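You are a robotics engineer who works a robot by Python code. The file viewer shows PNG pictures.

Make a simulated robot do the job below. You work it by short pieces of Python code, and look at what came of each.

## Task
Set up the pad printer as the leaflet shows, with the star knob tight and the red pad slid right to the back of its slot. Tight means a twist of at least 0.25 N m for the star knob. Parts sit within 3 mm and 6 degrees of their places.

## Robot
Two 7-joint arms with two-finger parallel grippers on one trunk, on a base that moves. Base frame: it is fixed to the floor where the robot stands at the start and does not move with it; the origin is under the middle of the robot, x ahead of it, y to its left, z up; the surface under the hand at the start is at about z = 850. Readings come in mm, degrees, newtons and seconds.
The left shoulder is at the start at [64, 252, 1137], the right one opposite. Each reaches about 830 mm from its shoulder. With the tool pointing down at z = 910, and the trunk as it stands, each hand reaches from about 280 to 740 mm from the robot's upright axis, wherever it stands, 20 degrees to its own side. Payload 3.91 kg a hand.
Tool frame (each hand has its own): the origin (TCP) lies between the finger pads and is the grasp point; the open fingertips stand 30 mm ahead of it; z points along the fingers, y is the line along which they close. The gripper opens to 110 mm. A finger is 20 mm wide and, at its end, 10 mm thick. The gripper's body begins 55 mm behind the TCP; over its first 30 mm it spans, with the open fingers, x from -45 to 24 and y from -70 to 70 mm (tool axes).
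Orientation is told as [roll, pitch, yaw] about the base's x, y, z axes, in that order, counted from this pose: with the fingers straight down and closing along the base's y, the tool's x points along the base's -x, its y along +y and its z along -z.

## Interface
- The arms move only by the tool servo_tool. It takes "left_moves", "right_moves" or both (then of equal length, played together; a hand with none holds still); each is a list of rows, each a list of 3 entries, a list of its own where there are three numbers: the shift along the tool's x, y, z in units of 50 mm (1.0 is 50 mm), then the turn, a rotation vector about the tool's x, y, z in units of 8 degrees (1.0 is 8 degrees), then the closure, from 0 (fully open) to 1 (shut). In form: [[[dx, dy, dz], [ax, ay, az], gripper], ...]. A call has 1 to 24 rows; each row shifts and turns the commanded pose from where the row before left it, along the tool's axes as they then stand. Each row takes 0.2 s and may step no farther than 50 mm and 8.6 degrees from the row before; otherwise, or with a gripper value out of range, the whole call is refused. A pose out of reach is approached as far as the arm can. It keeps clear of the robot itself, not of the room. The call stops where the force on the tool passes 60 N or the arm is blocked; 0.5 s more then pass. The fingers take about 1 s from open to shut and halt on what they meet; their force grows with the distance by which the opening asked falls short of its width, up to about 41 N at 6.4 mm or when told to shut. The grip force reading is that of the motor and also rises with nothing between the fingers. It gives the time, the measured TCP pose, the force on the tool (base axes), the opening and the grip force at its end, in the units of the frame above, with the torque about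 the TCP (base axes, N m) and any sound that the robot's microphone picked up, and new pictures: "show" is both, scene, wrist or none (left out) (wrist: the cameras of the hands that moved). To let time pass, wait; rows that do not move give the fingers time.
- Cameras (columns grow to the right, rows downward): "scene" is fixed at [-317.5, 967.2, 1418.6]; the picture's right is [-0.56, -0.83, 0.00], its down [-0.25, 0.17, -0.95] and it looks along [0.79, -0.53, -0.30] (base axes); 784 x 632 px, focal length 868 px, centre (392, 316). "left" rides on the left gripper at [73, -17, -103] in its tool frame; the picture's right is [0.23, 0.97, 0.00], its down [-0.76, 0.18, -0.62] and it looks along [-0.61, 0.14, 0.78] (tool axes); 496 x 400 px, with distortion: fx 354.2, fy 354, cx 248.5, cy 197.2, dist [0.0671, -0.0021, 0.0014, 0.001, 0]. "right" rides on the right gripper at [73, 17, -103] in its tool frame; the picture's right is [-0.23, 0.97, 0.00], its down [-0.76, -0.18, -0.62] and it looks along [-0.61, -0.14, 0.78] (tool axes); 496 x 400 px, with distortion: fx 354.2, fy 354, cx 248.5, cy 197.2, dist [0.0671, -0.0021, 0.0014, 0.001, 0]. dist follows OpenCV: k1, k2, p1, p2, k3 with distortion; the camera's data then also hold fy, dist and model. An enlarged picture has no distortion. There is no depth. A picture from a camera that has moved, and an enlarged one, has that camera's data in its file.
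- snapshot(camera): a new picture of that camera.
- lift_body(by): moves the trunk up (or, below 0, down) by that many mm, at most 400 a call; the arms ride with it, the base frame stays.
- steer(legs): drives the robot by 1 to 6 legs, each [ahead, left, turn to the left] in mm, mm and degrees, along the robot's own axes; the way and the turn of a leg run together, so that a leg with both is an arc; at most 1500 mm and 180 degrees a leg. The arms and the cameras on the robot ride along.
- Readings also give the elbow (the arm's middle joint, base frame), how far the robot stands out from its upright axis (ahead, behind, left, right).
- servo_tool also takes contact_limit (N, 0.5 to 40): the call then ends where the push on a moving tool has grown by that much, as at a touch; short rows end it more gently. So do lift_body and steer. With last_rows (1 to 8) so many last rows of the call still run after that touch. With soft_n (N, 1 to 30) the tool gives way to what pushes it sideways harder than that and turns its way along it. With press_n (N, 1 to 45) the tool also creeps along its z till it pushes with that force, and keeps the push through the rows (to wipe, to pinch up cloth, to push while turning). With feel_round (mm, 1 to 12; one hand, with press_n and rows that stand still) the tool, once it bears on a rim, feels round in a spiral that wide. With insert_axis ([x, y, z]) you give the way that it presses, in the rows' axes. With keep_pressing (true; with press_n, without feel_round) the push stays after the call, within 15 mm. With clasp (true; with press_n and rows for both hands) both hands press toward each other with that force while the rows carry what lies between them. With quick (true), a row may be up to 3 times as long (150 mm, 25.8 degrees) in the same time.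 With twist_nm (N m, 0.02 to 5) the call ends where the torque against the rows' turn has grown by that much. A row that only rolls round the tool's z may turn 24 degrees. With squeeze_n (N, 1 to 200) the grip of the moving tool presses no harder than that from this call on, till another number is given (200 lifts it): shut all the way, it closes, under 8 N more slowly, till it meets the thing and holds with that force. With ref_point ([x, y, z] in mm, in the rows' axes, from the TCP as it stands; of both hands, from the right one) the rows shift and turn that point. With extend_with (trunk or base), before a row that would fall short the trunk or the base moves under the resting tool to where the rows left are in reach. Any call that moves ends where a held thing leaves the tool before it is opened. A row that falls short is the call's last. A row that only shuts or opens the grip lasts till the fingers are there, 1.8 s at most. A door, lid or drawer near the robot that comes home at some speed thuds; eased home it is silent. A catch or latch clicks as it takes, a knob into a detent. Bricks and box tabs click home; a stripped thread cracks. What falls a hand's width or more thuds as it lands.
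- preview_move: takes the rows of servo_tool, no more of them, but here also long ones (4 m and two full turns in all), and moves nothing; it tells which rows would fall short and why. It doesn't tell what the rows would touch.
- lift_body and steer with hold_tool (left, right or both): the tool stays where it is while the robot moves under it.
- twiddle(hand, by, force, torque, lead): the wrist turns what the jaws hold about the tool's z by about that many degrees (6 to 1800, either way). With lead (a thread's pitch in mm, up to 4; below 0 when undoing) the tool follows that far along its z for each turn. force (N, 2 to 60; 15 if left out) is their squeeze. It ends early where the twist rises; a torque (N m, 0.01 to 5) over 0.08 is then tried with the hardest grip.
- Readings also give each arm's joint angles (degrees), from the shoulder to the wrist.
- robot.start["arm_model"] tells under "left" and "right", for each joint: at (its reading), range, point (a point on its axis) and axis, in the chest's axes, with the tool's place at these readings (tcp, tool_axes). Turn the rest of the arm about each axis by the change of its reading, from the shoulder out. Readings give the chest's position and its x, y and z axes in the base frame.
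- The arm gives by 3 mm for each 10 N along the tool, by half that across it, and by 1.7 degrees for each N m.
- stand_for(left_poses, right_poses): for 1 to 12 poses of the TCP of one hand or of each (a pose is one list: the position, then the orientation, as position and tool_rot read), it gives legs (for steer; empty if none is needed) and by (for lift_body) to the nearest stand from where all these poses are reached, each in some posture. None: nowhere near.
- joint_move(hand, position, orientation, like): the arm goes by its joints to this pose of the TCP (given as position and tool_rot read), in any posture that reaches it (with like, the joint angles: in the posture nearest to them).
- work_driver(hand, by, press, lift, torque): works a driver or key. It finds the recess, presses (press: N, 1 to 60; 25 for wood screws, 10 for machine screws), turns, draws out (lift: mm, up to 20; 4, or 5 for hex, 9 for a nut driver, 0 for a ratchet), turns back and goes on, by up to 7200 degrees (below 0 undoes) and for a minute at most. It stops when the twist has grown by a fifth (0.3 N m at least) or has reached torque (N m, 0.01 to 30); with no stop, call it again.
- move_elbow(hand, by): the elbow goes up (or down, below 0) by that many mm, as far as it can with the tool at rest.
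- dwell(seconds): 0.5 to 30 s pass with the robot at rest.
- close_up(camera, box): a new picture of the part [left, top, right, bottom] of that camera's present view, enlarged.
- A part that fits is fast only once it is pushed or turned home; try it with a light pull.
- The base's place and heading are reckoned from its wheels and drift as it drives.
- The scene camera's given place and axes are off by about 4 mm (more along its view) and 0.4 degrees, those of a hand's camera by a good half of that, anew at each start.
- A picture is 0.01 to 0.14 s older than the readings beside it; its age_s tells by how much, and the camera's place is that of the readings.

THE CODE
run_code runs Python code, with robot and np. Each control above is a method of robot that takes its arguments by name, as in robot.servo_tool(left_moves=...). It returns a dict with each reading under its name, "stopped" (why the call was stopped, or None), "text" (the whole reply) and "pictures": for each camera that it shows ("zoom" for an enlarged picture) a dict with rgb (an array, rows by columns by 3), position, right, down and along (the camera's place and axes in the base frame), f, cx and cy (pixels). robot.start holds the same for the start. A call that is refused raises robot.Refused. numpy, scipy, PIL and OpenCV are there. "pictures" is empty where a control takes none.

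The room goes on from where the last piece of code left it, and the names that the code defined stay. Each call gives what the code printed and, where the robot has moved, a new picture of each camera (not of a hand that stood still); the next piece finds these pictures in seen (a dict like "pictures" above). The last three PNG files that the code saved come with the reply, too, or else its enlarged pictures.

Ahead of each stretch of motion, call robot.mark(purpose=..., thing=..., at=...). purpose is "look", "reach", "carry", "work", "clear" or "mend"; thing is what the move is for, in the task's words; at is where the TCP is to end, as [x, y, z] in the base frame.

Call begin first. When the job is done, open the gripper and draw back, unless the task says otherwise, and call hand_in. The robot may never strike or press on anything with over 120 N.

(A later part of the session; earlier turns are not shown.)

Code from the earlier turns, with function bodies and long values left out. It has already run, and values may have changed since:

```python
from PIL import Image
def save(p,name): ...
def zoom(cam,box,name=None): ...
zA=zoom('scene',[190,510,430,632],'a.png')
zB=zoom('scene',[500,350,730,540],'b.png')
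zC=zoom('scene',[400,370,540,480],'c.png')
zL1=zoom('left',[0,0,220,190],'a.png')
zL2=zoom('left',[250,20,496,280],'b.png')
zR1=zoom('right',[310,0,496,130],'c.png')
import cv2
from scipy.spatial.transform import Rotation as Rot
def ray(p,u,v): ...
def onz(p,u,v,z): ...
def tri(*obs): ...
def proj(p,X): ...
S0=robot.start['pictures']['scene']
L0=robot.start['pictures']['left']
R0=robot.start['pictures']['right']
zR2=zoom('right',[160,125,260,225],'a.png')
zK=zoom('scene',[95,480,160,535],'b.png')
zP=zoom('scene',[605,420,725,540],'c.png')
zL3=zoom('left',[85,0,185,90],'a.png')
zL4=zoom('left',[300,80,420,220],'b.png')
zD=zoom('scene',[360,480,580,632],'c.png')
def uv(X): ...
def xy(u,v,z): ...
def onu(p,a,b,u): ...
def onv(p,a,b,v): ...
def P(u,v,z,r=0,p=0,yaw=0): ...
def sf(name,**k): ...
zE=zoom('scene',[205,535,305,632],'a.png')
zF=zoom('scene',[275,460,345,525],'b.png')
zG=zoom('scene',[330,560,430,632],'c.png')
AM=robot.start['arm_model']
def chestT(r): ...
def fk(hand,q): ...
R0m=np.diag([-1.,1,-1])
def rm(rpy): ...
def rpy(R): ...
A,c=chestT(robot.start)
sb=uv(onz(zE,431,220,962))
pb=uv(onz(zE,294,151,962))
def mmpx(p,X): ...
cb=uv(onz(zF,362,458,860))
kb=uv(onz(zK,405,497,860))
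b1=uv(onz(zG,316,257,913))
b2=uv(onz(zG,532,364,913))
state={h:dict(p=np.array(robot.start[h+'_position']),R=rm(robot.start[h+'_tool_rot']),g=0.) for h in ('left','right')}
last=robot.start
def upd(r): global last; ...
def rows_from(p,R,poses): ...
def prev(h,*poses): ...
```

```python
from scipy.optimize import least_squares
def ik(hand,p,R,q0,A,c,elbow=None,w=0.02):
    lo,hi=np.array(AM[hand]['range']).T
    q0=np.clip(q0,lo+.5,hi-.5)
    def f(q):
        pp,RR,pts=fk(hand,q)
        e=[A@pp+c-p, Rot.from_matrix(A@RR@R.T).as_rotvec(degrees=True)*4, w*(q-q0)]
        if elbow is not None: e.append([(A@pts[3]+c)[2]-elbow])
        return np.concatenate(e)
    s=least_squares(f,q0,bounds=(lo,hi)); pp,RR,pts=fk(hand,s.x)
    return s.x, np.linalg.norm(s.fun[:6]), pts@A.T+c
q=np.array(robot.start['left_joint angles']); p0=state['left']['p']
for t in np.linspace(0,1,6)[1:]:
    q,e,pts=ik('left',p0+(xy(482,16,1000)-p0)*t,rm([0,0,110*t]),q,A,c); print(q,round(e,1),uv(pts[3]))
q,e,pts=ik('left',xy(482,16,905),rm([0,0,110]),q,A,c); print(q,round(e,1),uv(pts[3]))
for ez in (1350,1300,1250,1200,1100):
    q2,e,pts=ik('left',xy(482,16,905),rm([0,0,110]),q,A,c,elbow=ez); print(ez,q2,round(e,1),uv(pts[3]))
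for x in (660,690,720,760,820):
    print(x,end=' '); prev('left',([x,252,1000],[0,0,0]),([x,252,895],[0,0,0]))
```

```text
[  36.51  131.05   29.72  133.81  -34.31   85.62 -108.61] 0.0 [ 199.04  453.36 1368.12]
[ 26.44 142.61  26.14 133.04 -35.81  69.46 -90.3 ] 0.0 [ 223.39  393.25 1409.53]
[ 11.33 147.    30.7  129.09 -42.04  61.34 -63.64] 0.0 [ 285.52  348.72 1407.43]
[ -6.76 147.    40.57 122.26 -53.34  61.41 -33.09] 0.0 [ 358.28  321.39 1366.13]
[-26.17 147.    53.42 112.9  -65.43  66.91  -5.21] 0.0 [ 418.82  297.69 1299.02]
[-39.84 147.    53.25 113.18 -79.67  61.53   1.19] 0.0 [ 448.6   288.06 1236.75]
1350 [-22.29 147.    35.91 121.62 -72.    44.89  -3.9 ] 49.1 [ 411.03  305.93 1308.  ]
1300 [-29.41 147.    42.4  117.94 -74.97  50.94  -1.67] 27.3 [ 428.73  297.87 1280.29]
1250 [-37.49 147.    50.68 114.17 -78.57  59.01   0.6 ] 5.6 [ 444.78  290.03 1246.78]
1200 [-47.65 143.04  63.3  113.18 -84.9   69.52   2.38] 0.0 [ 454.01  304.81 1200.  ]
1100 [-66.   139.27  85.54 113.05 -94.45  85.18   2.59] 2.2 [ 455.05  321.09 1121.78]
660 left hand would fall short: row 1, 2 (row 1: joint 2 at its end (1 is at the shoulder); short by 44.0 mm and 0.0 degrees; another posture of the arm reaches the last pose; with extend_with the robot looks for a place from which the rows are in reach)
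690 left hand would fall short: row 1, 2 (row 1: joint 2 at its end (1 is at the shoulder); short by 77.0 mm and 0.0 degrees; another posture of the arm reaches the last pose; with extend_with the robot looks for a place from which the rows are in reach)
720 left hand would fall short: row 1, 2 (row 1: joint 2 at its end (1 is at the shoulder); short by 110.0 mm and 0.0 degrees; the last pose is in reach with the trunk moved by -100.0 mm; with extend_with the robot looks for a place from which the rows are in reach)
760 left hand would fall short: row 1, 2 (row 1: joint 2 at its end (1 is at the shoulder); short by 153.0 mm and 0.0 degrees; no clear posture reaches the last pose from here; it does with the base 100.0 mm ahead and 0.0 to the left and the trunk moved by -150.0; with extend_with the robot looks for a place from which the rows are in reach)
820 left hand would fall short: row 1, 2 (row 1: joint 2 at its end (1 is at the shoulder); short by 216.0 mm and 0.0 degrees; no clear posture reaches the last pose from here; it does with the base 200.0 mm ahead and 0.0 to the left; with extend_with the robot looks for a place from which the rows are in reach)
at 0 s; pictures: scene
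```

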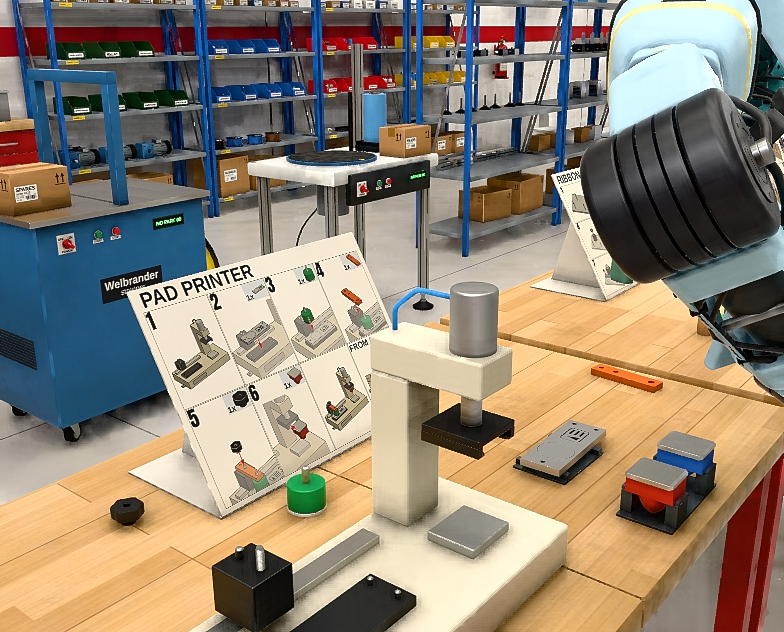

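```python
A0,c0=chestT(robot.start); c0=c0-np.array([1.2,-0.1,0])
def stand(u,v,h):
    Rz=Rot.from_euler('z',h,degrees=True).as_matrix(); return Rz@A0, Rz@c0+xy(u,v,0)
def show(hand,name,p,o,st,q0,els=(None,)):
    for ez in els:
        q,e,pts=ik(hand,xy(*p),rm(o),np.array(q0,float),*st,elbow=ez); print(name,ez,q.round(0),'err',round(e,1),'elbow',uv(pts[3]).round(0))
    return q
SA=stand(-50,-170,18)
for yaw in (110,-70):
  for q0 in ([110,40,70,90,60,90,0],[110,40,-70,90,60,90,0],[110,40,70,90,-60,90,0],[110,40,-70,90,-60,90,0]):
    show('left',f'plate{yaw}',(482,16,1000),[0,0,yaw],SA,q0,els=(1220,))
print(onu(S0,729,522,370),onu(S0,715,630,370),onu(S0,763,480,310),onu(S0,748,630,310))
```

```text
plate110 1220 [152. -23. 147. 113.  99.  56. 172.] err 170.6 elbow [ 281.  -33. 1297.]
plate110 1220 [ 135.   36. -107.   95.  -76.   83.  -32.] err 0.0 elbow [ 286.  252. 1220.]
plate110 1220 [ 135.   36. -107.   95.  -76.   83.  -32.] err 0.0 elbow [ 286.  252. 1220.]
plate110 1220 [ 135.   36. -107.   95.  -76.   83.  -32.] err 0.0 elbow [ 286.  252. 1220.]
plate-70 1220 [146. -23. 147.  66.  43.  79.  73.] err 80.0 elbow [ 297.  -33. 1266.]
plate-70 1220 [146. -23. 147.  66.  43.  79.  73.] err 80.0 elbow [ 297.  -33. 1266.]
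plate-70 1220 [146. -23. 147.  66.  43.  79.  73.] err 80.0 elbow [ 297.  -33. 1266.]
plate-70 1220 [ 135.   36. -107.   95.  -76.   83.  148.] err 0.0 elbow [ 286.  253. 1220.]
[ 370.   -425.64  595.7 ] [ 370.   -429.2   364.58] [ 310.   -364.13  725.8 ] [ 310.   -414.48  402.15]
at 0 s; pictures: none, as the robot has not moved
```

```python
SA=stand(-70,-150,18)
qh=show('left','hover',(482,16,1020),[0,0,110],SA,[135,36,-107,95,-76,83,-32],els=(1250,))
show('left','grasp',(482,16,905),[0,0,110],SA,qh,els=(None,1200,1100))
q0=np.array(robot.start['left_joint angles'])
for t in np.linspace(0,1,9):
    p,R,pts=fk('left',q0+(qh-q0)*t); print(round(t,2),uv(SA[0]@p+SA[1]).round(0),rpy(SA[0]@R).round(0),'elbow',uv(SA[0]@pts[3]+SA[1]).round(0))
SB=stand(20,440,-20)
for nm,p,yaw in [('plate',(445,528,945),108),('cup',(676,330,900),18),('cup',(676,330,900),-72),('cup',(676,330,900),108),('cupput',(445,559,965),18),('cupput',(445,559,965),-72),('knob',(819,491,900),-72),('knob',(819,491,900),18)]:
    show('left',nm+str(yaw),p,[0,0,yaw],SB,qh,els=(None,1200))
```

```text
hover 1250 [ 141.   29. -113.   88.  -68.   80.  -36.] err 0.0 elbow [ 274.  240. 1250.]
grasp None [ 131.   28. -118.   89.  -76.   69.  -33.] err 0.0 elbow [ 291.  236. 1197.]
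grasp 1200 [ 131.   28. -119.   89.  -76.   69.  -33.] err 0.0 elbow [ 291.  235. 1200.]
grasp 1100 [109.  32. -86.  89. -96.  90. -32.] err 0.0 elbow [ 286.  254. 1100.]
0.0 [ 143.  145. 1225.] [-0.  0. 18.] elbow [ -44.  375. 1327.]
0.12 [ 179.  184. 1220.] [-17.   2.  37.] elbow [ -46.  410. 1259.]
0.25 [ 225.  208. 1197.] [-28.  12.  49.] elbow [ -20.  431. 1195.]
0.38 [ 279.  204. 1163.] [-32.  26.  58.] elbow [  29.  433. 1144.]
0.5 [ 334.  168. 1127.] [-27.  37.  66.] elbow [  93.  419. 1117.]
0.62 [ 380.  110. 1093.] [-14.  41.  78.] elbow [ 159.  390. 1118.]
0.75 [ 414.   51. 1060.] [-0. 34. 91.] elbow [ 217.  348. 1144.]
0.88 [ 444.   14. 1031.] [  5.  19. 100.] elbow [ 257.  296. 1191.]
1.0 [ 482.   16. 1020.] [ -0.  -0. 110.] elbow [ 274.  240. 1250.]
plate108 None [ 145.   86. -120.  144.  -87.   88.    5.] err 17.3 elbow [ 466.  829. 1148.]
plate108 1200 [ 170.   77. -147.  144.  -85.   81.    9.] err 21.4 elbow [ 479.  808. 1194.]
cup18 None [ 128.   42. -117.   80.  -78.   73. -108.] err 0.0 elbow [ 555.  601. 1176.]
cup18 1200 [ 134.   40. -128.   80.  -71.   67. -110.] err 0.0 elbow [ 551.  590. 1200.]
cup-72 None [ 134.   43. -126.   95.  -90.   65. -172.] err 64.4 elbow [ 551.  610. 1200.]
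cup-72 1200 [ 135.   43. -126.   95.  -90.   65. -172.] err 64.4 elbow [ 551.  610. 1200.]
cup108 None [ 131.   41. -123.   80.  -74.   70.  -19.] err 0.0 elbow [ 553.  595. 1189.]
cup108 1200 [ 134.   40. -128.   80.  -71.   67.  -20.] err 0.0 elbow [ 551.  590. 1200.]
cupput18 None [ 145.   94. -113.  144.  -83.   96.  -91.] err 22.8 elbow [ 435.  858. 1129.]
cupput18 1200 [ 170.   80. -142.  144.  -82.   89.  -82.] err 40.5 elbow [ 474.  816. 1185.]
cupput-72 None [  38.   72.    3.  144.  -85.  115. -172.] err 29.6 elbow [ 456.  820. 1043.]
cupput-72 1200 [ 170.   80. -142.  144.  -82.   89. -172.] err 40.6 elbow [ 474.  816. 1185.]
knob-72 None [ 144.   54. -147.   92. -104.   51. -172.] err 136.1 elbow [ 538.  684. 1211.]
knob-72 1200 [ 144.   54. -147.   92. -104.   50. -172.] err 136.1 elbow [ 538.  685. 1208.]
knob18 None [ 123.   49. -115.   49.  -73.   77. -145.] err 0.0 elbow [ 555.  639. 1149.]
knob18 1200 [ 136.   44. -147.   52.  -50.   66. -149.] err 5.7 elbow [ 552.  621. 1195.]
at 0 s; pictures: none, as the robot has not moved
```

```python
def leg_to(u,v,h):
    x,y,h0=last['robot x, y, heading']; d=xy(u,v,0)[:2]-[x,y]; dt=h-h0; a=np.radians(h0+dt/2)
    k=np.sinc(np.radians(dt)/2/np.pi)
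    return [float((d[0]*np.cos(a)+d[1]*np.sin(a))/k),float((-d[0]*np.sin(a)+d[1]*np.cos(a))/k),float(dt)]
def brief(r):
    print('t',r['t'],'stopped',r['stopped'],'base',r.get('robot x, y, heading'))
    for h in ('left','right'):
        if h+'_position' in r:
            print(' ',h,'uvz',uv(r[h+'_position']),'rot',r[h+'_tool_rot'],'F',r[h+'_contact_force'],'T',r[h+'_torque'],'w',r[h+'_gripper_width'],r[h+'_gripper_force'],'elbow',uv(r[h+'_elbow']).round(0),'q',np.round(r[h+'_joint angles']))
    known=('t:','left_','right_','trunk travel','robot x','stands out','chest ')
    for l in r['text'].split('\n'):
        if l and not l.startswith(known): print('  >',l)
robot.mark(purpose='reach',thing='plate and orange bar',at=[float(a) for a in xy(482,16,915)])
r=upd(robot.steer(legs=[leg_to(-70,-150,18)])); brief(r); print(r['stands out'],r['chest position'])
```

```text
t 2.5 stopped None base [-18.9, -165.9, 17.2]
  left uvz [ 146.96  141.62 1225.3 ] rot [0.1, 0.0, 17.3] F [0.8, 0.3, -0.3] T [0.03, 0.0, -0.03] w 109.9 0.0 elbow [ -35.  371. 1328.] q [  44.  122.   35.  131.  -30.  102. -126.]
  right uvz [ 293.36 -152.1  1225.4 ] rot [0.0, 0.0, 17.3] F [-0.5, 0.3, 0.4] T [0.03, 0.01, 0.04] w 110.0 0.2 elbow [ 292. -429. 1275.] q [139.   8. -64.  93. -64. 115. -84.]
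[444.0, 291.0, 603.0, 337.0] [21.9, -151.5, 1145.5]
at 2 s; pictures: scene, right, left
```

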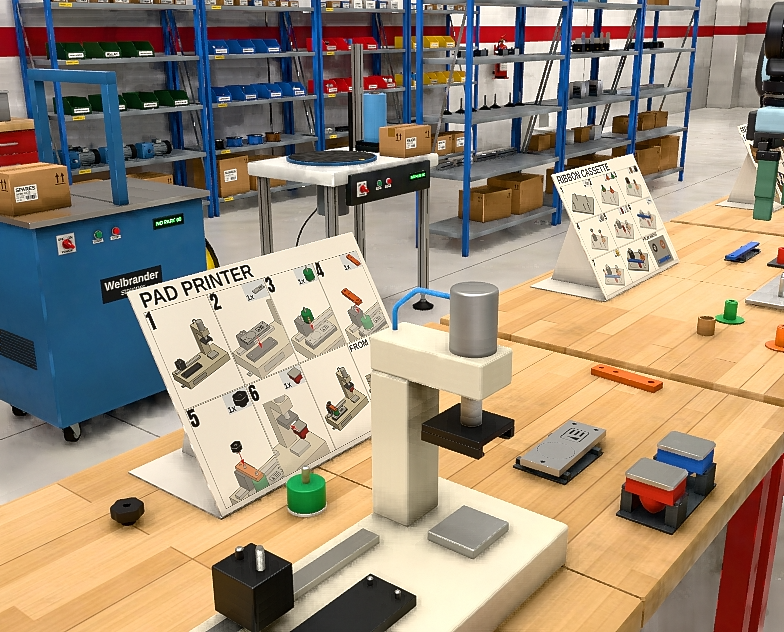

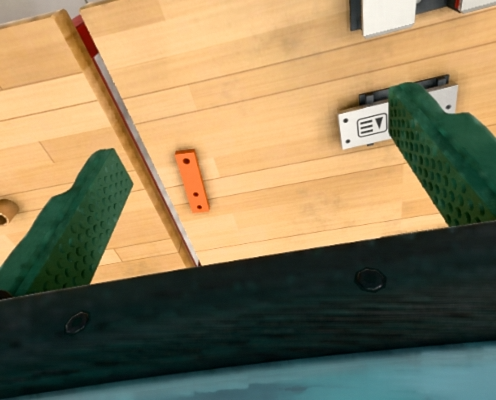

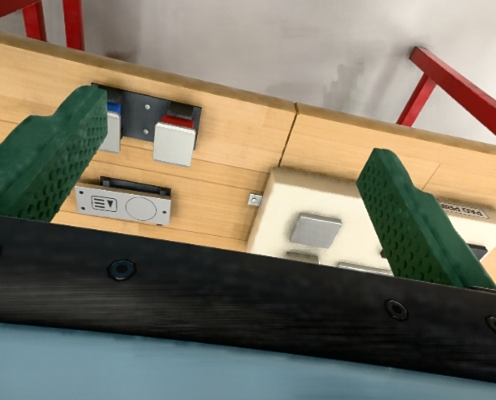

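```python
L1=seen['left'];R1=seen['right']
print('left leg foot',uv(onz(L1,417,47,0)),uv(onz(L1,410,57,0)),uv(onz(L1,424,47,0)))
print('right leg',uv(onz(L1,83,50,100)),uv(onz(L1,47,42,100)))
print('edge',uv(onz(L1,297,108,860)),uv(onz(L1,20,48,860)),uv(onz(L1,480,152,860)))
zL5=zoom('left',[130,85,215,175],'a.png')
zL6=zoom('left',[65,165,185,235],'b.png')
zR3=zoom('right',[150,140,235,220],'c.png')
```

```text
left leg foot [322.   786.79   0.  ] [357.56 780.29   0.  ] [317.38 810.44   0.  ]
right leg [ 545.13 -327.04  100.  ] [ 546.48 -435.28  100.  ]
edge [268.48 237.77 860.  ] [ 269.36 -121.52  860.  ] [280.57 526.11 860.  ]
at 2 s; pictures: a.png, b.png, c.png
```

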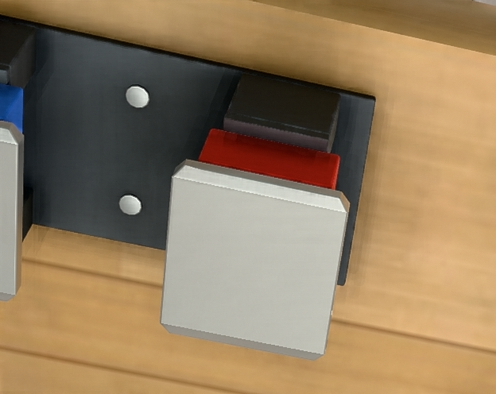

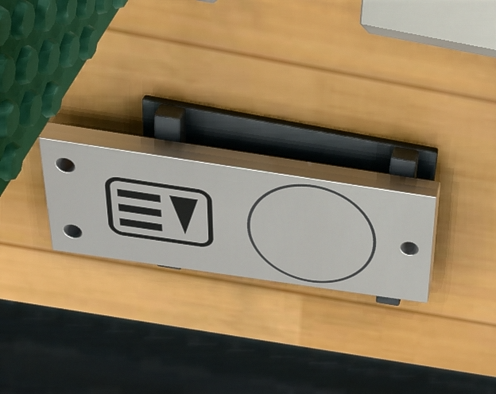

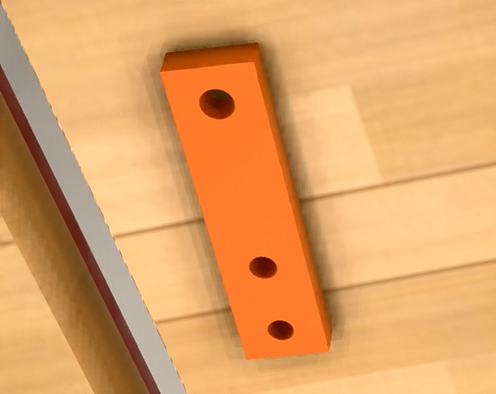

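```python
from scipy.interpolate import PchipInterpolator
from scipy.spatial.transform import Slerp
def sample(h,wps,n=None,step=40.,ang=7.5,g=None,gt=(0,1)):
    """wps: list of (p,rpy); smooth path from present pose; returns poses"""
    s=state[h]; ps=[s['p']]+[np.array(w[0],float) for w in wps]; Rs=[s['R']]+[w[1] if np.shape(w[1])==(3,3) else rm(w[1]) for w in wps]
    d=[max(np.linalg.norm(ps[i+1]-ps[i])/step,np.degrees(Rot.from_matrix(Rs[i].T@Rs[i+1]).magnitude())/ang,1e-3) for i in range(len(wps))]
    k=np.r_[0,np.cumsum(d)]; f=PchipInterpolator(k,np.array(ps)); sl=Slerp(k,Rot.from_matrix(Rs))
    def prof(n):
        w=np.minimum(np.minimum(np.arange(1,n+1)/2.,np.arange(n,0,-1)/2.5),1); return np.minimum(np.cumsum(w)/w.sum()*k[-1],k[-1])
    if n is None:
        n=max(2,int(np.ceil(k[-1]+1.3)))
        while True:
            t=np.r_[0,prof(n)]
            if np.linalg.norm(np.diff(f(t),axis=0),axis=1).max()<min(48,step*1.25) : break
            n+=1
    t=prof(n); g0=s['g']; g1=g0 if g is None else g
    return [(f(x),sl(x).as_matrix(),g0+(g1-g0)*np.clip(((i+1)/n-gt[0])/(gt[1]-gt[0]),0,1)) for i,x in enumerate(t)]
def go(left=None,right=None,gl=None,gr=None,step=40.,ang=7.5,dry=False,gt=(0,1),still=0,**kw):
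    W={h:(w,g) for h,w,g in (('left',left,gl),('right',right,gr)) if w is not None}
    n=max(len(sample(h,w,step=step,ang=ang)) for h,(w,g) in W.items())
    rows={}
    for h,(w,g) in W.items():
        ps=sample(h,w,n=n,step=step,ang=ang,g=g,gt=gt); ps+= [ps[-1]]*still
        rows[h+'_moves']=rows_from(state[h]['p'],state[h]['R'],ps)
    n+=still
    if dry:
        if n>24: rows={k:rows_from(state[k[:-6]]['p'],state[k[:-6]]['R'],sample(k[:-6],W[k[:-6]][0],n=24,step=step,ang=ang)) for k in rows}
        print(n,'rows:',robot.preview_move(**rows)['text']); return
    for i in range(0,n,24):
        r=upd(robot.servo_tool(**{k:v[i:i+24] for k,v in rows.items()},**kw))
        for k,v in rows.items(): state[k[:-6]]['g']=v[i:i+24][-1][2]
        if r['stopped']: break
    brief(r); return r
def mark(p,t,X): robot.mark(purpose=p,thing=t,at=[float(a) for a in X])
def G(w): return 1-w/110.
barc=np.array([577.5,-113.4,0]); bd=np.array([np.cos(np.radians(12)),np.sin(np.radians(12)),0])
tgt=barc-35*bd+[0,0,965]
mark('reach','orange bar',tgt)
go(right=[(tgt,[0,0,12])],dry=True)
r=go(right=[(tgt,[0,0,12])],gr=G(70))
A,c=chestT(last)
qh,e,pts=ik('left',xy(482,-35,1000),rm([0,0,110]),np.array([135,36,-107,95,-76,83,-32.]),A,c,elbow=1235);print(qh,e,uv(pts[3]))
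```

```text
10 rows: every row is in reach
t 4.9 stopped None base [-18.9, -166.0, 17.2]
  left uvz [ 147.14  141.87 1225.2 ] rot [0.1, 0.0, 17.3] F [-0.1, 0.3, -0.1] T [-0.01, -0.03, -0.02] w 109.9 0.1 elbow [ -36.  374. 1326.] q [  44.  122.   35.  131.  -30.  102. -126.]
  right uvz [ 480.4  -283.21  965.9 ] rot [-0.3, 0.0, 12.3] F [0.9, -0.2, 0.2] T [-0.01, -0.03, 0.01] w 69.7 0.1 elbow [ 295. -531. 1163.] q [ 122.   27.  -95.   87.  -85.   88. -115.]
  > right joints allow a turn about the tool's z of: [290.0, -50.0]
[ 136.54   24.17 -110.37   86.46  -70.95   79.76  -29.98] 0.002497094423837865 [ 296.89  207.77 1235.  ]
at 5 s; pictures: scene, right
```

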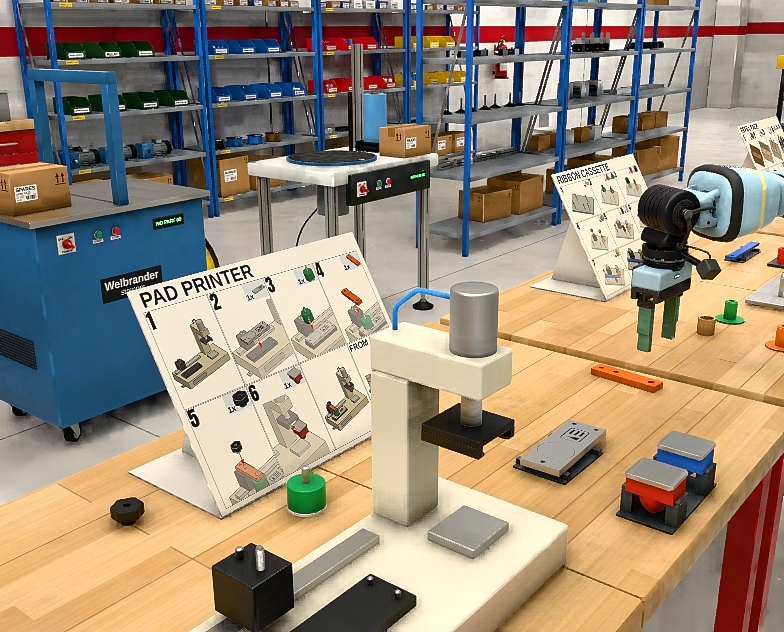

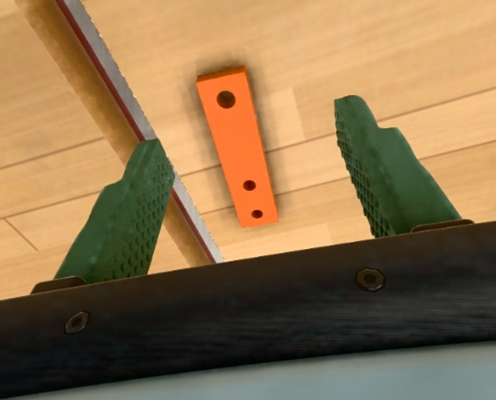

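```python
R2=seen['right']; rR2=last
zR4=zoom('right',[150,55,330,235],'b.png')
zH=zoom('scene',[625,270,705,400],'c.png')
mark('reach','plate',xy(482,-35,1000))
r=upd(robot.joint_move(hand='left',position=[float(a) for a in xy(482,-35,1000)],orientation=[0,0,110],like=[float(a) for a in qh])); brief(r)
zL7=zoom('left',[130,50,380,250],'a.png'); rL7=last
```

```text
t 10.2 stopped None base [-18.9, -166.0, 17.2]
  left uvz [ 482.99  -34.12 1000.5 ] rot [0.1, -0.1, 110.1] F [-0.3, 0.6, 1.0] T [0.01, 0.01, 0.0] w 109.9 0.0 elbow [ 297.  210. 1225.] q [ 134.   25. -107.   86.  -73.   82.  -29.]
  right uvz [ 480.2  -282.83  966.1 ] rot [-0.3, -0.1, 12.3] F [0.5, -0.2, 0.1] T [-0.02, 0.01, 0.02] w 69.7 0.0 elbow [ 296. -530. 1169.] q [ 123.   27.  -96.   87.  -84.   87. -115.]
at 10 s; pictures: scene, left, b.png, c.png, a.png
```

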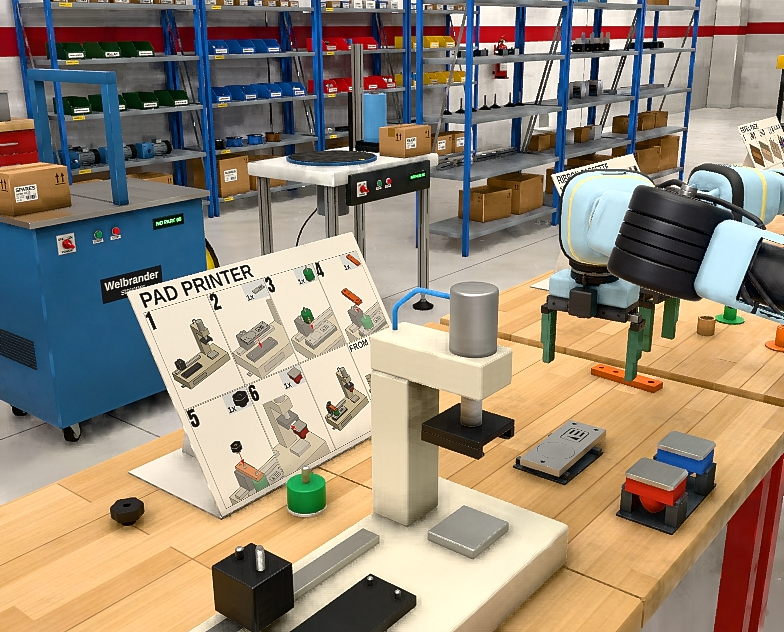

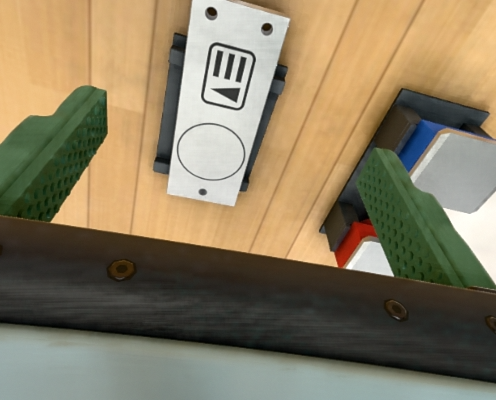

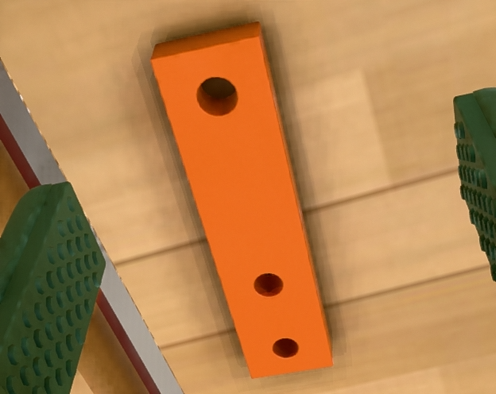

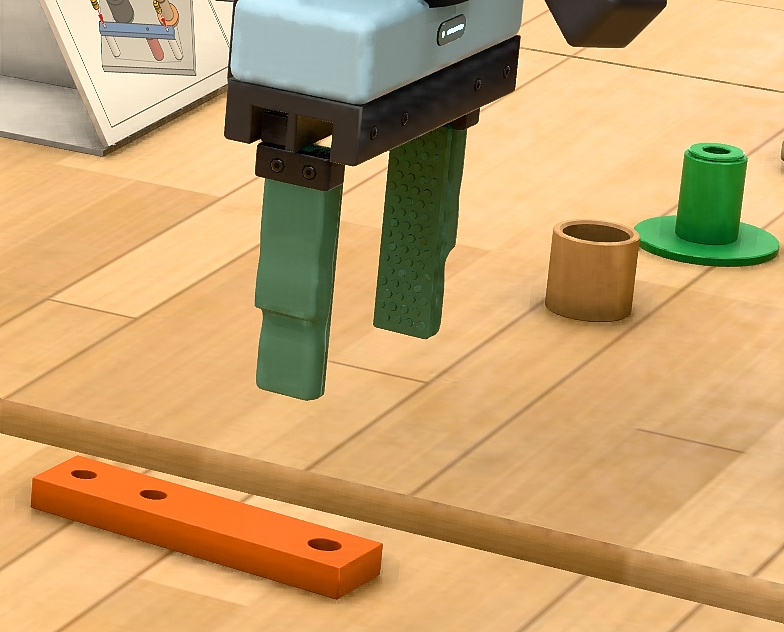

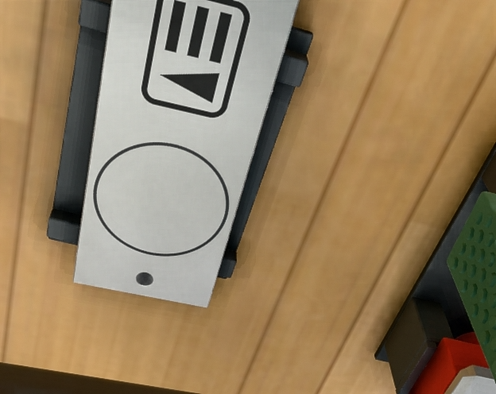

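```python
L2=seen['left']
def camrel(p,r,h):
    R=rm(r[h+'_tool_rot']); return R.T@(p['position']-np.array(r[h+'_position'])), R.T@p['right'],R.T@p['along']
for p,r_,h in [(L0,robot.start,'left'),(L2,last,'left'),(R0,robot.start,'right'),(R2,rR2,'right')]:
    a=camrel(p,r_,h); print(h,a[0],np.round(a[1]*1000,1),np.round(a[2]*1000,1))
def zat(cam,c,half,name=None):
    W,H=(784,632) if cam=='scene' else (496,400)
    x,y=c; hx=half*1.24
    x0=int(np.clip(x-hx,0,W-2*hx));y0=int(np.clip(y-half,0,H-2*half))
    return zoom(cam,[x0,y0,int(x0+2*hx),int(y0+2*half)],name)
def blob(p,c,rad,thr=28,dbg=None):
    """outline of the patch at pixel c that differs from the ring of radius rad round it -> ellipse"""
    im=cv2.GaussianBlur(p['rgb'].astype(np.float32),(0,0),0.8); H,W=im.shape[:2]
    pts=[]
    for a in np.linspace(0,2*np.pi,72,endpoint=False):
        rr=np.arange(rad,0,-0.25); xs=(c[0]+rr*np.cos(a)).astype(np.float32); ys=(c[1]+rr*np.sin(a)).astype(np.float32)
        if xs.min()<0 or ys.min()<0 or xs.max()>W-1 or ys.max()>H-1: continue
        v=cv2.remap(im,xs[None],ys[None],cv2.INTER_LINEAR)[0]; d=np.linalg.norm(v-v[:4].mean(0),axis=1)
        k=np.argmax(d>thr)
        if d[k]<=thr: continue
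        g=np.gradient(d); k2=k+np.argmax(g[k:k+16]); pts.append((xs[k2],ys[k2]))
    pts=np.array(pts,np.float32)
    for it in range(3):
        e=cv2.fitEllipse(pts); a=np.radians(e[2]); q=(pts-e[0])@np.array([[np.cos(a),-np.sin(a)],[np.sin(a),np.cos(a)]])/(np.array(e[1])/2)
        res=np.abs(np.linalg.norm(q,axis=1)-1); pts=pts[res<=max(np.percentile(res,85),0.01)]
    return pts
def circ(p,pts,z):
    X=np.array([onz(p,a,b,z) for a,b in pts])[:,:2]
    s=np.linalg.lstsq(np.c_[2*X,np.ones(len(X))],(X**2).sum(1),rcond=None)[0]
    return np.r_[s[:2],z],2*np.sqrt(s[2]+s[0]**2+s[1]**2)
def hole(cam,full,c,rad,z,half=34,name=None,thr=28):
    zz=zat(cam,c,half,name); X=onz(full,*c,z); cc=proj(zz,X); k=zz['f']/full['f']
    pts=blob(zz,cc,rad*k,thr); C,d=circ(zz,pts,z); return zz,proj(zz,C),C,d
PH=[hole('left',L2,c_,r_,885,name=n) for c_,r_,n in [((211,13),9.5,'a.png'),((267,29),9.5,None),((202.5,191.5),7,'b.png')]]
for h in PH: print(uv(h[2]),h[3])
R2=robot.snapshot(camera='right')['pictures']['right']
BH=[hole('right',R2,c_,r_,875) for c_,r_ in [((226,99),14),((249.5,185.5),10),((257.5,214),9)]]
for h in BH: print(uv(h[2]),h[3])
print('bar tri',[ (uv(t[0]),t[1]) for t in [tri((BH[0][0],*BH[0][1]),(zR3,217,104)),tri((BH[1][0],*BH[1][1]),(zR3,263,267)),tri((BH[2][0],*BH[2][1]),(zR3,281,329.5))]])
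print('bar tri scene',[ (uv(t[0]),t[1]) for t in [tri((BH[0][0],*BH[0][1]),(zH,324,544.5)),tri((BH[1][0],*BH[1][1]),(zH,153,494.5)),tri((BH[2][0],*BH[2][1]),(zH,84,474.5))]])
print('plate tri',[ (uv(t[0]),t[1]) for t in [tri((PH[0][0],*PH[0][1]),(zL6,72,231)),tri((PH[1][0],*PH[1][1]),(zL6,65,164.5)),tri((PH[2][0],*PH[2][1]),(zL6,409,248.5))]])
print('plate tri scene',[ (uv(t[0]),t[1]) for t in [tri((PH[0][0],*PH[0][1]),(zB,257,245)),tri((PH[1][0],*PH[1][1]),(zB,329,265)),tri((PH[2][0],*PH[2][1]),(zB,151,370))]])
```

```text
left [  71.8  -18.1 -104. ] [227.3 973.9  -0.1] [-607.6  141.9  781.4]
left [  74.16  -17.02 -103.76] [227.9 973.7  -0.1] [-606.6  142.   782.2]
right [  74.45   17.07 -102.93] [-223.6  974.7   -0.4] [-607.1 -139.   782.4]
right [  74.88   17.94 -103.1 ] [-227.9  973.7   -1.2] [-605.1 -140.6  783.6]
[510.85 -58.98 885.  ] 6.721125224089782
[478.64 -59.6  885.  ] 6.731685468210795
[492.47  65.55 885.  ] 6.716091026972033
[ 481.78 -297.16  875.  ] 10.763547666943973
[ 543.84 -304.23  875.  ] 9.036954770278449
[ 570.14 -307.18  875.  ] 8.552733260110037
bar tri [(array([ 483.22, -297.25,  872.28]), [0.62, 0.62]), (array([ 551.78, -306.63,  865.38]), [0.96, 0.96]), (array([ 584.96, -311.87,  858.58]), [0.85, 0.85])]
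bar tri scene [(array([ 485.01, -296.59,  875.38]), [3.23, 3.23]), (array([ 550.18, -304.62,  873.65]), [4.44, 4.44]), (array([ 578.03, -308.1 ,  872.9 ]), [4.7, 4.7])]
plate tri [(array([510.  , -58.9 , 876.81]), [2.06, 2.06]), (array([476.52, -59.44, 875.9 ]), [2.15, 2.15]), (array([491.29,  71.48, 875.9 ]), [1.28, 1.28])]
plate tri scene [(array([509.24, -58.92, 881.35]), [1.9, 1.9]), (array([475.94, -59.69, 880.93]), [2.46, 2.46]), (array([490.48,  69.72, 878.54]), [1.86, 1.86])]
at 10 s; pictures: a.png, b.png
```

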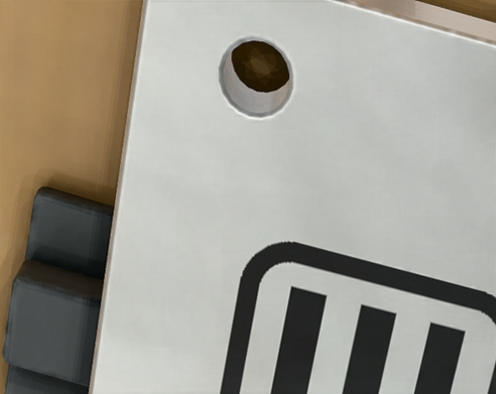

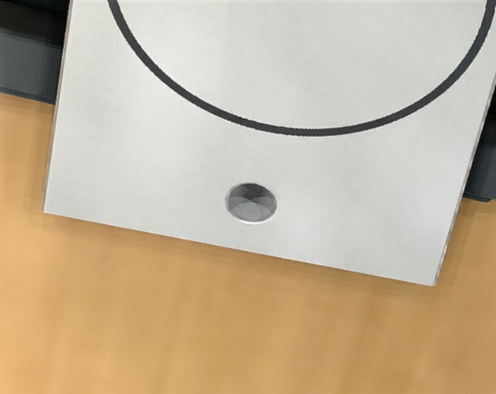

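```python
OBS=[] # (name,pic,cam,epoch,u,v,sigma_px_full)
def add(name,pic,cam,ep,u,v,s=0.3): OBS.append((name,pic,cam,ep,float(u),float(v),s))
def refine(pic,c,rad,z):
    pts=blob(pic,c,rad); C,d=circ(pic,pts,z); return proj(pic,C)
for nm,pic,cam,ep,c_,rad in [('hs',zB,'scene',0,(151,370),14),('ha',zB,'scene',0,(257,245),12),('hb',zB,'scene',0,(329,265),12),
  ('hs',zL1,'left',0,(358.5,314),9),('hs',zR1,'right',0,(388,50),15),('ha',zR1,'right',0,(111,249),13),('hb',zR1,'right',0,(81,188),13),
  ('hs',zL6,'left',1,(409,248.5),15),('ha',zL6,'left',1,(72,231),14),('hb',zL6,'left',1,(65,164.5),14),
  ('b1',zH,'scene',0,(324,544.5),22),('b2',zH,'scene',0,(153,494.5),19),('b3',zH,'scene',0,(84,474.5),17),
  ('b1',zR2,'right',0,(182.5,123.5),20),('b2',zR2,'right',0,(264,246),16),('b3',zR2,'right',0,(295.5,293),15),
  ('b1',zR3,'right',1,(217,104),24),('b2',zR3,'right',1,(263,267),20),('b3',zR3,'right',1,(281,329.5),18)]:
    try: c2=refine(pic,c_,rad,880)
    except Exception as e: c2=np.array(c_)
    if np.linalg.norm(c2-c_)>1.5: print('keep',nm,cam,c_,c2); c2=c_
    add(nm,pic,cam,ep,*c2,0.2)
for nm,h in zip(('ha','hb','hs'),PH): add(nm,h[0],'left',1,*h[1],0.2)
for nm,h in zip(('b1','b2','b3'),BH): add(nm,h[0],'right',1,*h[1],0.2)
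for nm,a,b,c_ in [('p1',(417,351),(319,96),(345,212)),('p2',(498,260),(111,113),(172,177)),('p3',(288,197),(175,325),(161,324)),('p4',(198,278),(365,309),(324,354))]:
    add(nm,zP,'scene',0,*a,0.4);add(nm,zL3,'left',0,*b,0.4);add(nm,zL5,'left',1,*c_,0.4)
add('rk1',zP,'scene',0,430,597,.5);add('rk1',zL3,'left',0,360,2,.5);add('rk1',zL5,'left',1,375,99,.5)
add('rk2',zP,'scene',0,133,496,.5);add('rk2',zL3,'left',0,414,273,.5);add('rk2',zL5,'left',1,345,286,.5)
for nm,a,b in [('a1',(402,342),(287,58)),('a2',(528,242),(132,69)),('a3',(372,181),(127,183)),('a4',(243,273),(273,173))]: add(nm,zD,'scene',0,*a,.6);add(nm,zL4,'left',0,*b,.6)
for nm,a,b in [('s1',(442,416),(388,198)),('s2',(641,286),(187,211)),('s3',(331,191),(176,366))]: add(nm,zC,'scene',0,*a,.5);add(nm,zL4,'left',0,*b,.5)
add('pa',zG,'scene',0,315,199);add('pb',zG,'scene',0,531,304);add('pa',zL2,'left',0,427,164.5,.5);add('pb',zL2,'left',0,439,126,.5)
CAL={'scene':np.zeros(6),'left':np.zeros(6),'right':np.zeros(6)};EP={0:np.zeros(3)};PT={}
def corr(pic,cam,ep=None,cal=None,eps=None):
    """corrected camera; with ep: expressed in the frame of epoch 0"""
    x=(cal or CAL)[cam]; M=np.c_[pic['right'],pic['down'],pic['along']]; Uu,_,Vt=np.linalg.svd(M); M=Uu@Vt
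    pos=pic['position']+M@x[:3]; M=M@Rot.from_rotvec(x[3:],degrees=True).as_matrix()
    if ep and cam!='scene':
        e=(eps or EP)[ep]; Rz=Rot.from_euler('z',e[2],degrees=True).as_matrix(); pos=Rz@pos+[e[0],e[1],0]; M=Rz@M
    q={k:v for k,v in pic.items()}; q.update(position=pos,right=M[:,0],down=M[:,1],along=M[:,2]); return q
EXTRA=[]
def BA(verbose=True):
    names=sorted({o[0] for o in OBS if sum(1 for p in OBS if p[0]==o[0])>1}); eps=sorted({o[3] for o in OBS}-{0})
    obs=[o for o in OBS if o[0] in names]
    poses=sorted({(o[2],)+tuple(np.round(o[1]['position'],1)) for o in obs if o[2]!='scene'})
    pidx=[poses.index((o[2],)+tuple(np.round(o[1]['position'],1))) if o[2]!='scene' else -1 for o in obs]
    for n in names:
        if n not in PT: PT[n]=tri(*[(o[1],o[4],o[5]) for o in obs if o[0]==n])[0]
    x0=np.concatenate([CAL[k] for k in ('scene','left','right')]+[EP.get(e,np.zeros(3)) for e in eps]+[PT[n] for n in names]+[np.zeros(6*len(poses))])
    M0=[];xy0=[]
    for o in obs:
        M=np.c_[o[1]['right'],o[1]['down'],o[1]['along']]; Uu,_,Vt=np.linalg.svd(M); M0.append(Uu@Vt); d=M.T@ray(o[1],o[4],o[5])[1]; xy0.append(d[:2]/d[2])
    M0=np.array(M0);xy0=np.array(xy0);P0=np.array([o[1]['position'] for o in obs]);ci=np.array([('scene','left','right').index(o[2]) for o in obs])
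    ei=np.array([0 if o[2]=='scene' or o[3]==0 else 1+eps.index(o[3]) for o in obs]);ni=np.array([names.index(o[0]) for o in obs]);sg=np.array([o[6]/(868 if o[2]=='scene' else 354) for o in obs]);pidx=np.array(pidx)
    def un(x):
        k=18+3*len(eps); return x[:18].reshape(3,6),np.vstack([np.zeros(3),x[18:k].reshape(-1,3)]),x[k:k+3*len(names)].reshape(-1,3),np.vstack([x[k+3*len(names):].reshape(-1,6),np.zeros(6)])
    def f(x):
        C,E,X,N=un(x); c_=C[ci]+N[pidx]
        pos=P0+np.einsum('nij,nj->ni',M0,c_[:,:3]); M=M0@Rot.from_rotvec(c_[:,3:],degrees=True).as_matrix()
        Rz=Rot.from_euler('z',E[ei,2:3],degrees=True).as_matrix(); pos=np.einsum('nij,nj->ni',Rz,pos)+np.c_[E[ei,:2],np.zeros(len(ei))]; M=Rz@M
        d=np.einsum('nji,nj->ni',M,X[ni]-pos); res=(d[:,:2]/d[:,2:]-xy0)/sg[:,None]
        pr=[C[0]/[3,3,5,.3,.3,.3],C[1]/[1.6,1.6,2,.18,.18,.18],C[2]/[1.6,1.6,2,.18,.18,.18],(np.diff(E,axis=0)/[8,8,.7]).ravel(),(N[:-1]/[.3,.3,.3,.04,.04,.04]).ravel()]
        pts=dict(zip(names,X))
        return np.concatenate([res.ravel()]+pr+[np.atleast_1d(g(pts,C)) for g in EXTRA])
    s=least_squares(f,x0,loss='soft_l1',f_scale=2.); C,E,X,N=un(s.x)
    for k,c_ in zip(('scene','left','right'),C): CAL[k]=c_
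    for k,e in zip(eps,E[1:]): EP[k]=e
    PT.update(zip(names,X)); sd=np.sqrt(np.diag(np.linalg.inv(s.jac.T@s.jac))); sC,sE,sX,_=un(sd)
    res=s.fun[:2*len(obs)].reshape(-1,2); print('rms',np.sqrt((res**2).mean()),'worst',[(obs[i][0],obs[i][2],obs[i][3],res[i].round(1)) for i in np.argsort(-np.abs(res).max(1))[:4]])
    if verbose:
        for k,a in zip(CAL,sC): print(k,CAL[k],a)
        print(EP)
        for n,a in zip(names,sX): print(n,uv(PT[n]),a)
EXTRA.append(lambda p,C:np.array([p['ha'][2]-p['hb'][2],p['ha'][2]-p['hs'][2],p['b1'][2]-p['b2'][2],p['b1'][2]-p['b3'][2],p['pa'][2]-p['pb'][2]]+[p['p1'][2]-p[k][2] for k in('p2','p3','p4')]+[p['a1'][2]-p[k][2] for k in('a2','a3','a4')]+[p['s1'][2]-p[k][2] for k in('s2','s3')])/0.2)
BA()
```

```text
keep hs scene (151, 370) [151.32 374.69]
keep ha scene (257, 245) [256.18 241.95]
keep hb scene (329, 265) [329.43 262.21]
keep b1 scene (324, 544.5) [320.51 543.91]
keep b2 scene (153, 494.5) [150.72 493.64]
keep b3 scene (84, 474.5) [ 86.54 470.86]
rms 0.4973554524215985 worst [('pb', 'left', 0, array([0.3, 2.2])), ('p2', 'scene', 0, array([1.4, 0.9])), ('pa', 'left', 0, array([0.4, 1.3])), ('hs', 'left', 0, array([0.8, 1. ]))]
scene [-2.28  0.67  1.72 -0.44 -0.1   0.02] [2.22 2.18 2.77 0.1  0.1  0.14]
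left [ 2.06 -0.6  -1.34  0.08  0.17  0.11] [1.03 1.15 1.35 0.12 0.12 0.11]
right [ 0.41  2.7   3.47  0.1  -0.12  0.12] [1.03 1.38 1.43 0.1  0.08 0.12]
{0: array([0., 0., 0.]), 1: array([-2.03,  1.3 ,  0.59])}
a1 [413.91 362.22 910.95] [0.97 0.95 1.76]
a2 [413.11 294.27 910.95] [0.97 0.88 1.76]
a3 [470.5  293.87 910.95] [1.07 0.91 1.76]
a4 [470.93 362.38 910.98] [1.07 0.99 1.77]
b1 [ 491.21 -293.6   863.56] [1.17 1.11 1.89]
b2 [ 556.6  -300.55  863.54] [1.27 1.11 1.89]
b3 [ 584.3  -303.45  863.53] [1.32 1.12 1.89]
ha [507.89 -51.33 872.69] [0.8  0.8  1.69]
hb [473.85 -52.3  872.72] [0.81 0.8  1.69]
hs [487.04  80.23 872.65] [0.75 0.69 1.67]
p1 [304.56 113.02 912.88] [0.89 0.78 1.65]
p2 [304.63  61.69 912.88] [0.92 0.83 1.66]
p3 [356.18  61.43 912.89] [0.91 0.8  1.65]
p4 [356.2  112.43 912.92] [0.89 0.75 1.65]
pa [460.1  470.99 918.49] [0.96 1.04 1.79]
pb [426.24 471.22 918.5 ] [0.94 1.04 1.79]
rk1 [294.77 114.44 854.44] [0.97 0.89 1.86]
rk2 [366.32 113.77 853.66] [1.01 0.86 1.88]
s1 [ 411.14  362.03 1033.7 ] [0.89 0.86 1.64]
s2 [ 410.91  294.18 1033.67] [0.91 0.76 1.64]
s3 [ 480.64  294.48 1033.74] [1.01 0.8  1.64]
at 10 s; pictures: none, as the robot has not moved
```

```python
NOM={'left':(np.array([73,-17,-103.]),np.array([.2273,.9738,0]),np.array([-.6076,.1418,.7815])),'right':(np.array([73,17,-103.]),np.array([-.2273,.9738,0]),np.array([-.6076,-.1418,.7815]))}
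def handpose(pic,h):
    t,r_,a=NOM[h]; Mt=np.c_[r_,np.cross(a,r_),a]; M=np.c_[pic['right'],pic['down'],pic['along']]; Uu,_,Vt=np.linalg.svd(M@Mt.T); R=Uu@Vt
    return pic['position']-R@t,R
def toW(X,ep):
    e=EP[ep]; return Rot.from_euler('z',e[2],degrees=True).apply(X)+[e[0],e[1],0]
def toB(X,ep):
    e=EP[ep]; return Rot.from_euler('z',-e[2],degrees=True).apply(np.array(X)-[e[0],e[1],0])
def overlay(pic,cp,segs,name,sc=2):
    im=cv2.resize(pic['rgb'],None,fx=sc,fy=sc,interpolation=cv2.INTER_CUBIC).copy()
    for s in segs:
        q=np.array([(proj(cp,X)+.5)*sc-.5 for X in s]); cv2.polylines(im,[np.round(q*16).astype(np.int32)],False,(255,0,255),1,cv2.LINE_AA,4)
    Image.fromarray(im).save(name)
def fingers(p,R,w):
    out=[]
    for s in (-1,1):
        out.append([p+R@np.array(a) for a in [(-10,s*w/2,-20),(-10,s*w/2,30),(10,s*w/2,30),(10,s*w/2,-20)]])
        out.append([p+R@np.array(a) for a in [(-10,s*w/2,30),(-10,s*(w/2+10),30),(10,s*(w/2+10),30),(10,s*w/2,30)]])
    return out
zz=zoom('scene',[520,300,680,400]); p,R=handpose(L2,'left'); print(p,last['left_position'],rpy(R)); p2,R2_=handpose(R2,'right'); print(p2,last['right_position'],rpy(R2_))
overlay(zz,corr(zz,'scene'),[[toW(X,1) for X in s] for s in fingers(p,R,109.9)+fingers(p2,R2_,69.7)],'a.png',sc=1)
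overlay(L2,corr(L2,'left'),fingers(p,R,109.9),'b.png')
overlay(R2,corr(R2,'right'),fingers(p2,R2_,69.7),'c.png')
```

```text
[ 470.34  115.59 1001.17] [469.9, 116.8, 1000.5] [  0.09  -0.03 110.13]
[ 541.75 -120.1   965.93] [544.1, -120.6, 966.1] [-0.21  0.1  12.28]
at 10 s; pictures: a.png, b.png, c.png
```

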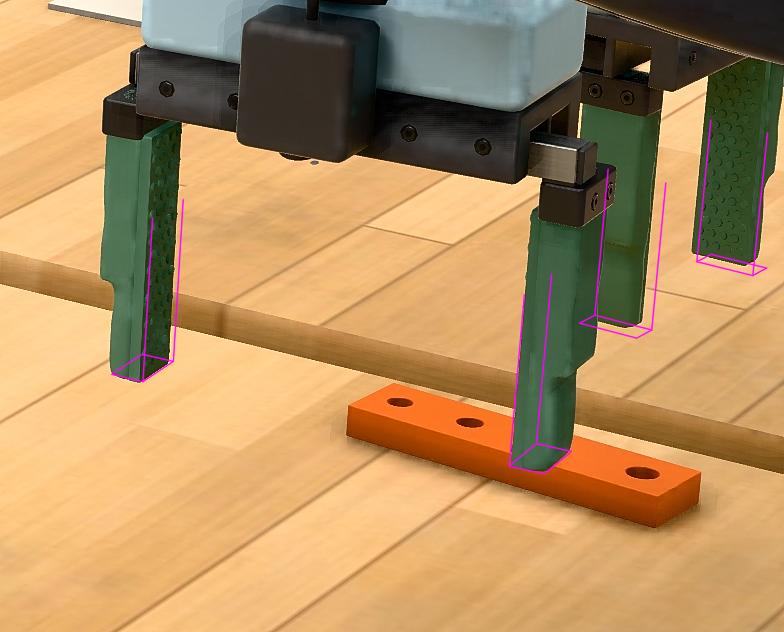

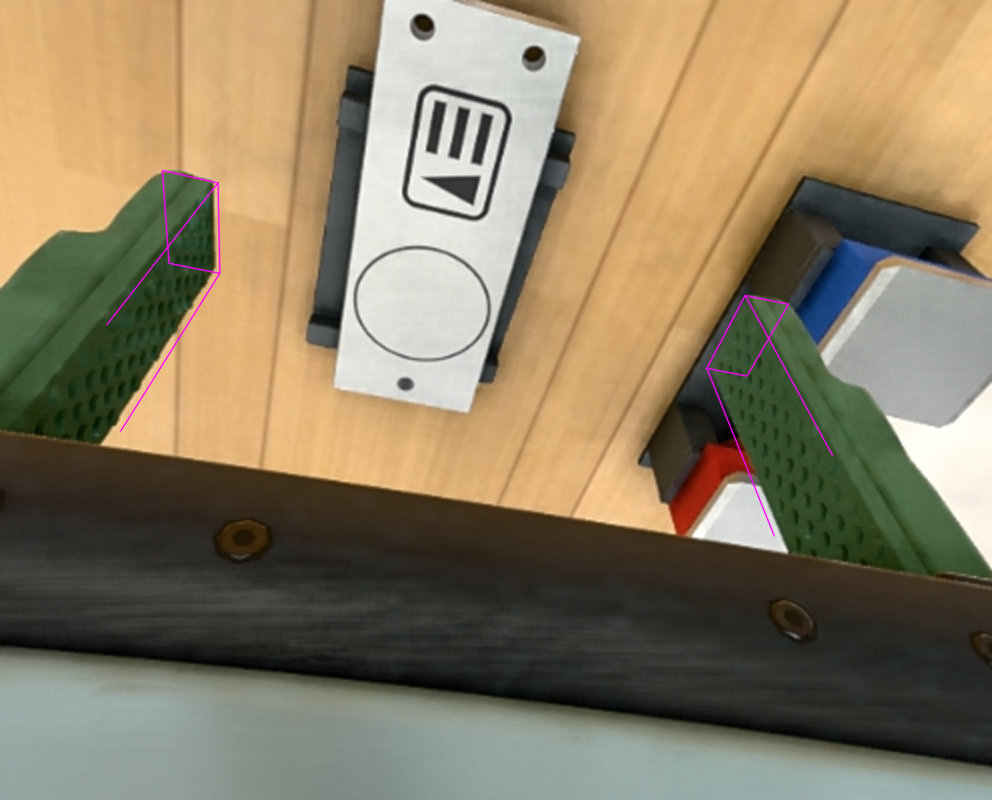

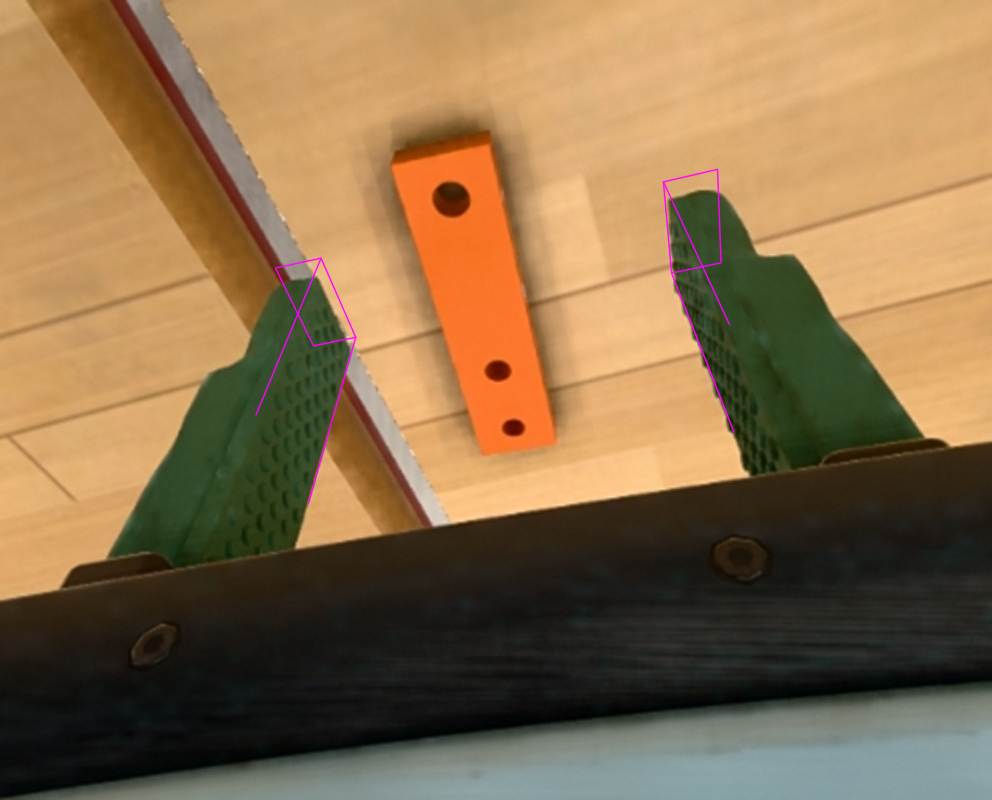

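```python
pm=toB((PT['ha']+PT['hb'])/2,1); hs=toB(PT['hs'],1); d=(hs-pm)/np.linalg.norm(hs-pm); yawP=np.degrees(np.arctan2(d[1],d[0]))
gP=(pm+hs)/2-6*d+[-0.4,1.2,0]; gP[2]=894.5
b1,b2,b3=[toB(PT[k],1) for k in('b1','b2','b3')]; d2=(b3-b1)/np.linalg.norm(b3-b1); yawB=np.degrees(np.arctan2(d2[1],d2[0]))
gB=(b1+b2)/2; gB[2]=883
print(uv(gP),yawP,uv(gB),yawB)
mark('reach','plate and orange bar',gP)
r=go(left=[(gP+[0,0,40],[0,0,yawP]),(gP,[0,0,yawP])],right=[(gB+[0,0,35],[0,0,yawB]),(gB,[0,0,yawB])],gl=G(78),gr=G(50),step=22,gt=(0,.6))
zS=zoom('scene',[500,340,690,490],'a.png')
```

```text
[490.69   2.6  894.5 ] 109.07339245810718 [ 522.35 -304.3   883.  ] 11.373942712662673
t 12.2 stopped None base [-18.9, -166.0, 17.2]
  left uvz [489.03   0.3  894.5 ] rot [0.1, 0.4, 109.0] F [-0.4, -0.1, -0.3] T [-0.01, 0.01, -0.03] w 77.5 0.1 elbow [ 300.  229. 1173.] q [ 125.   28. -112.   86.  -81.   72.  -33.]
  right uvz [ 521.37 -303.04  880.3 ] rot [0.2, 0.0, 11.3] F [0.1, -0.3, 0.2] T [0.01, -0.01, -0.01] w 49.8 0.1 elbow [ 303. -515. 1121.] q [ 114.   24.  -98.   74.  -90.   80. -124.]
  > left joints allow a turn about the tool's z of: [140.0, -210.0]
  > right joints allow a turn about the tool's z of: [290.0, -40.0]
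at 12 s; pictures: scene, right, left, a.png
```

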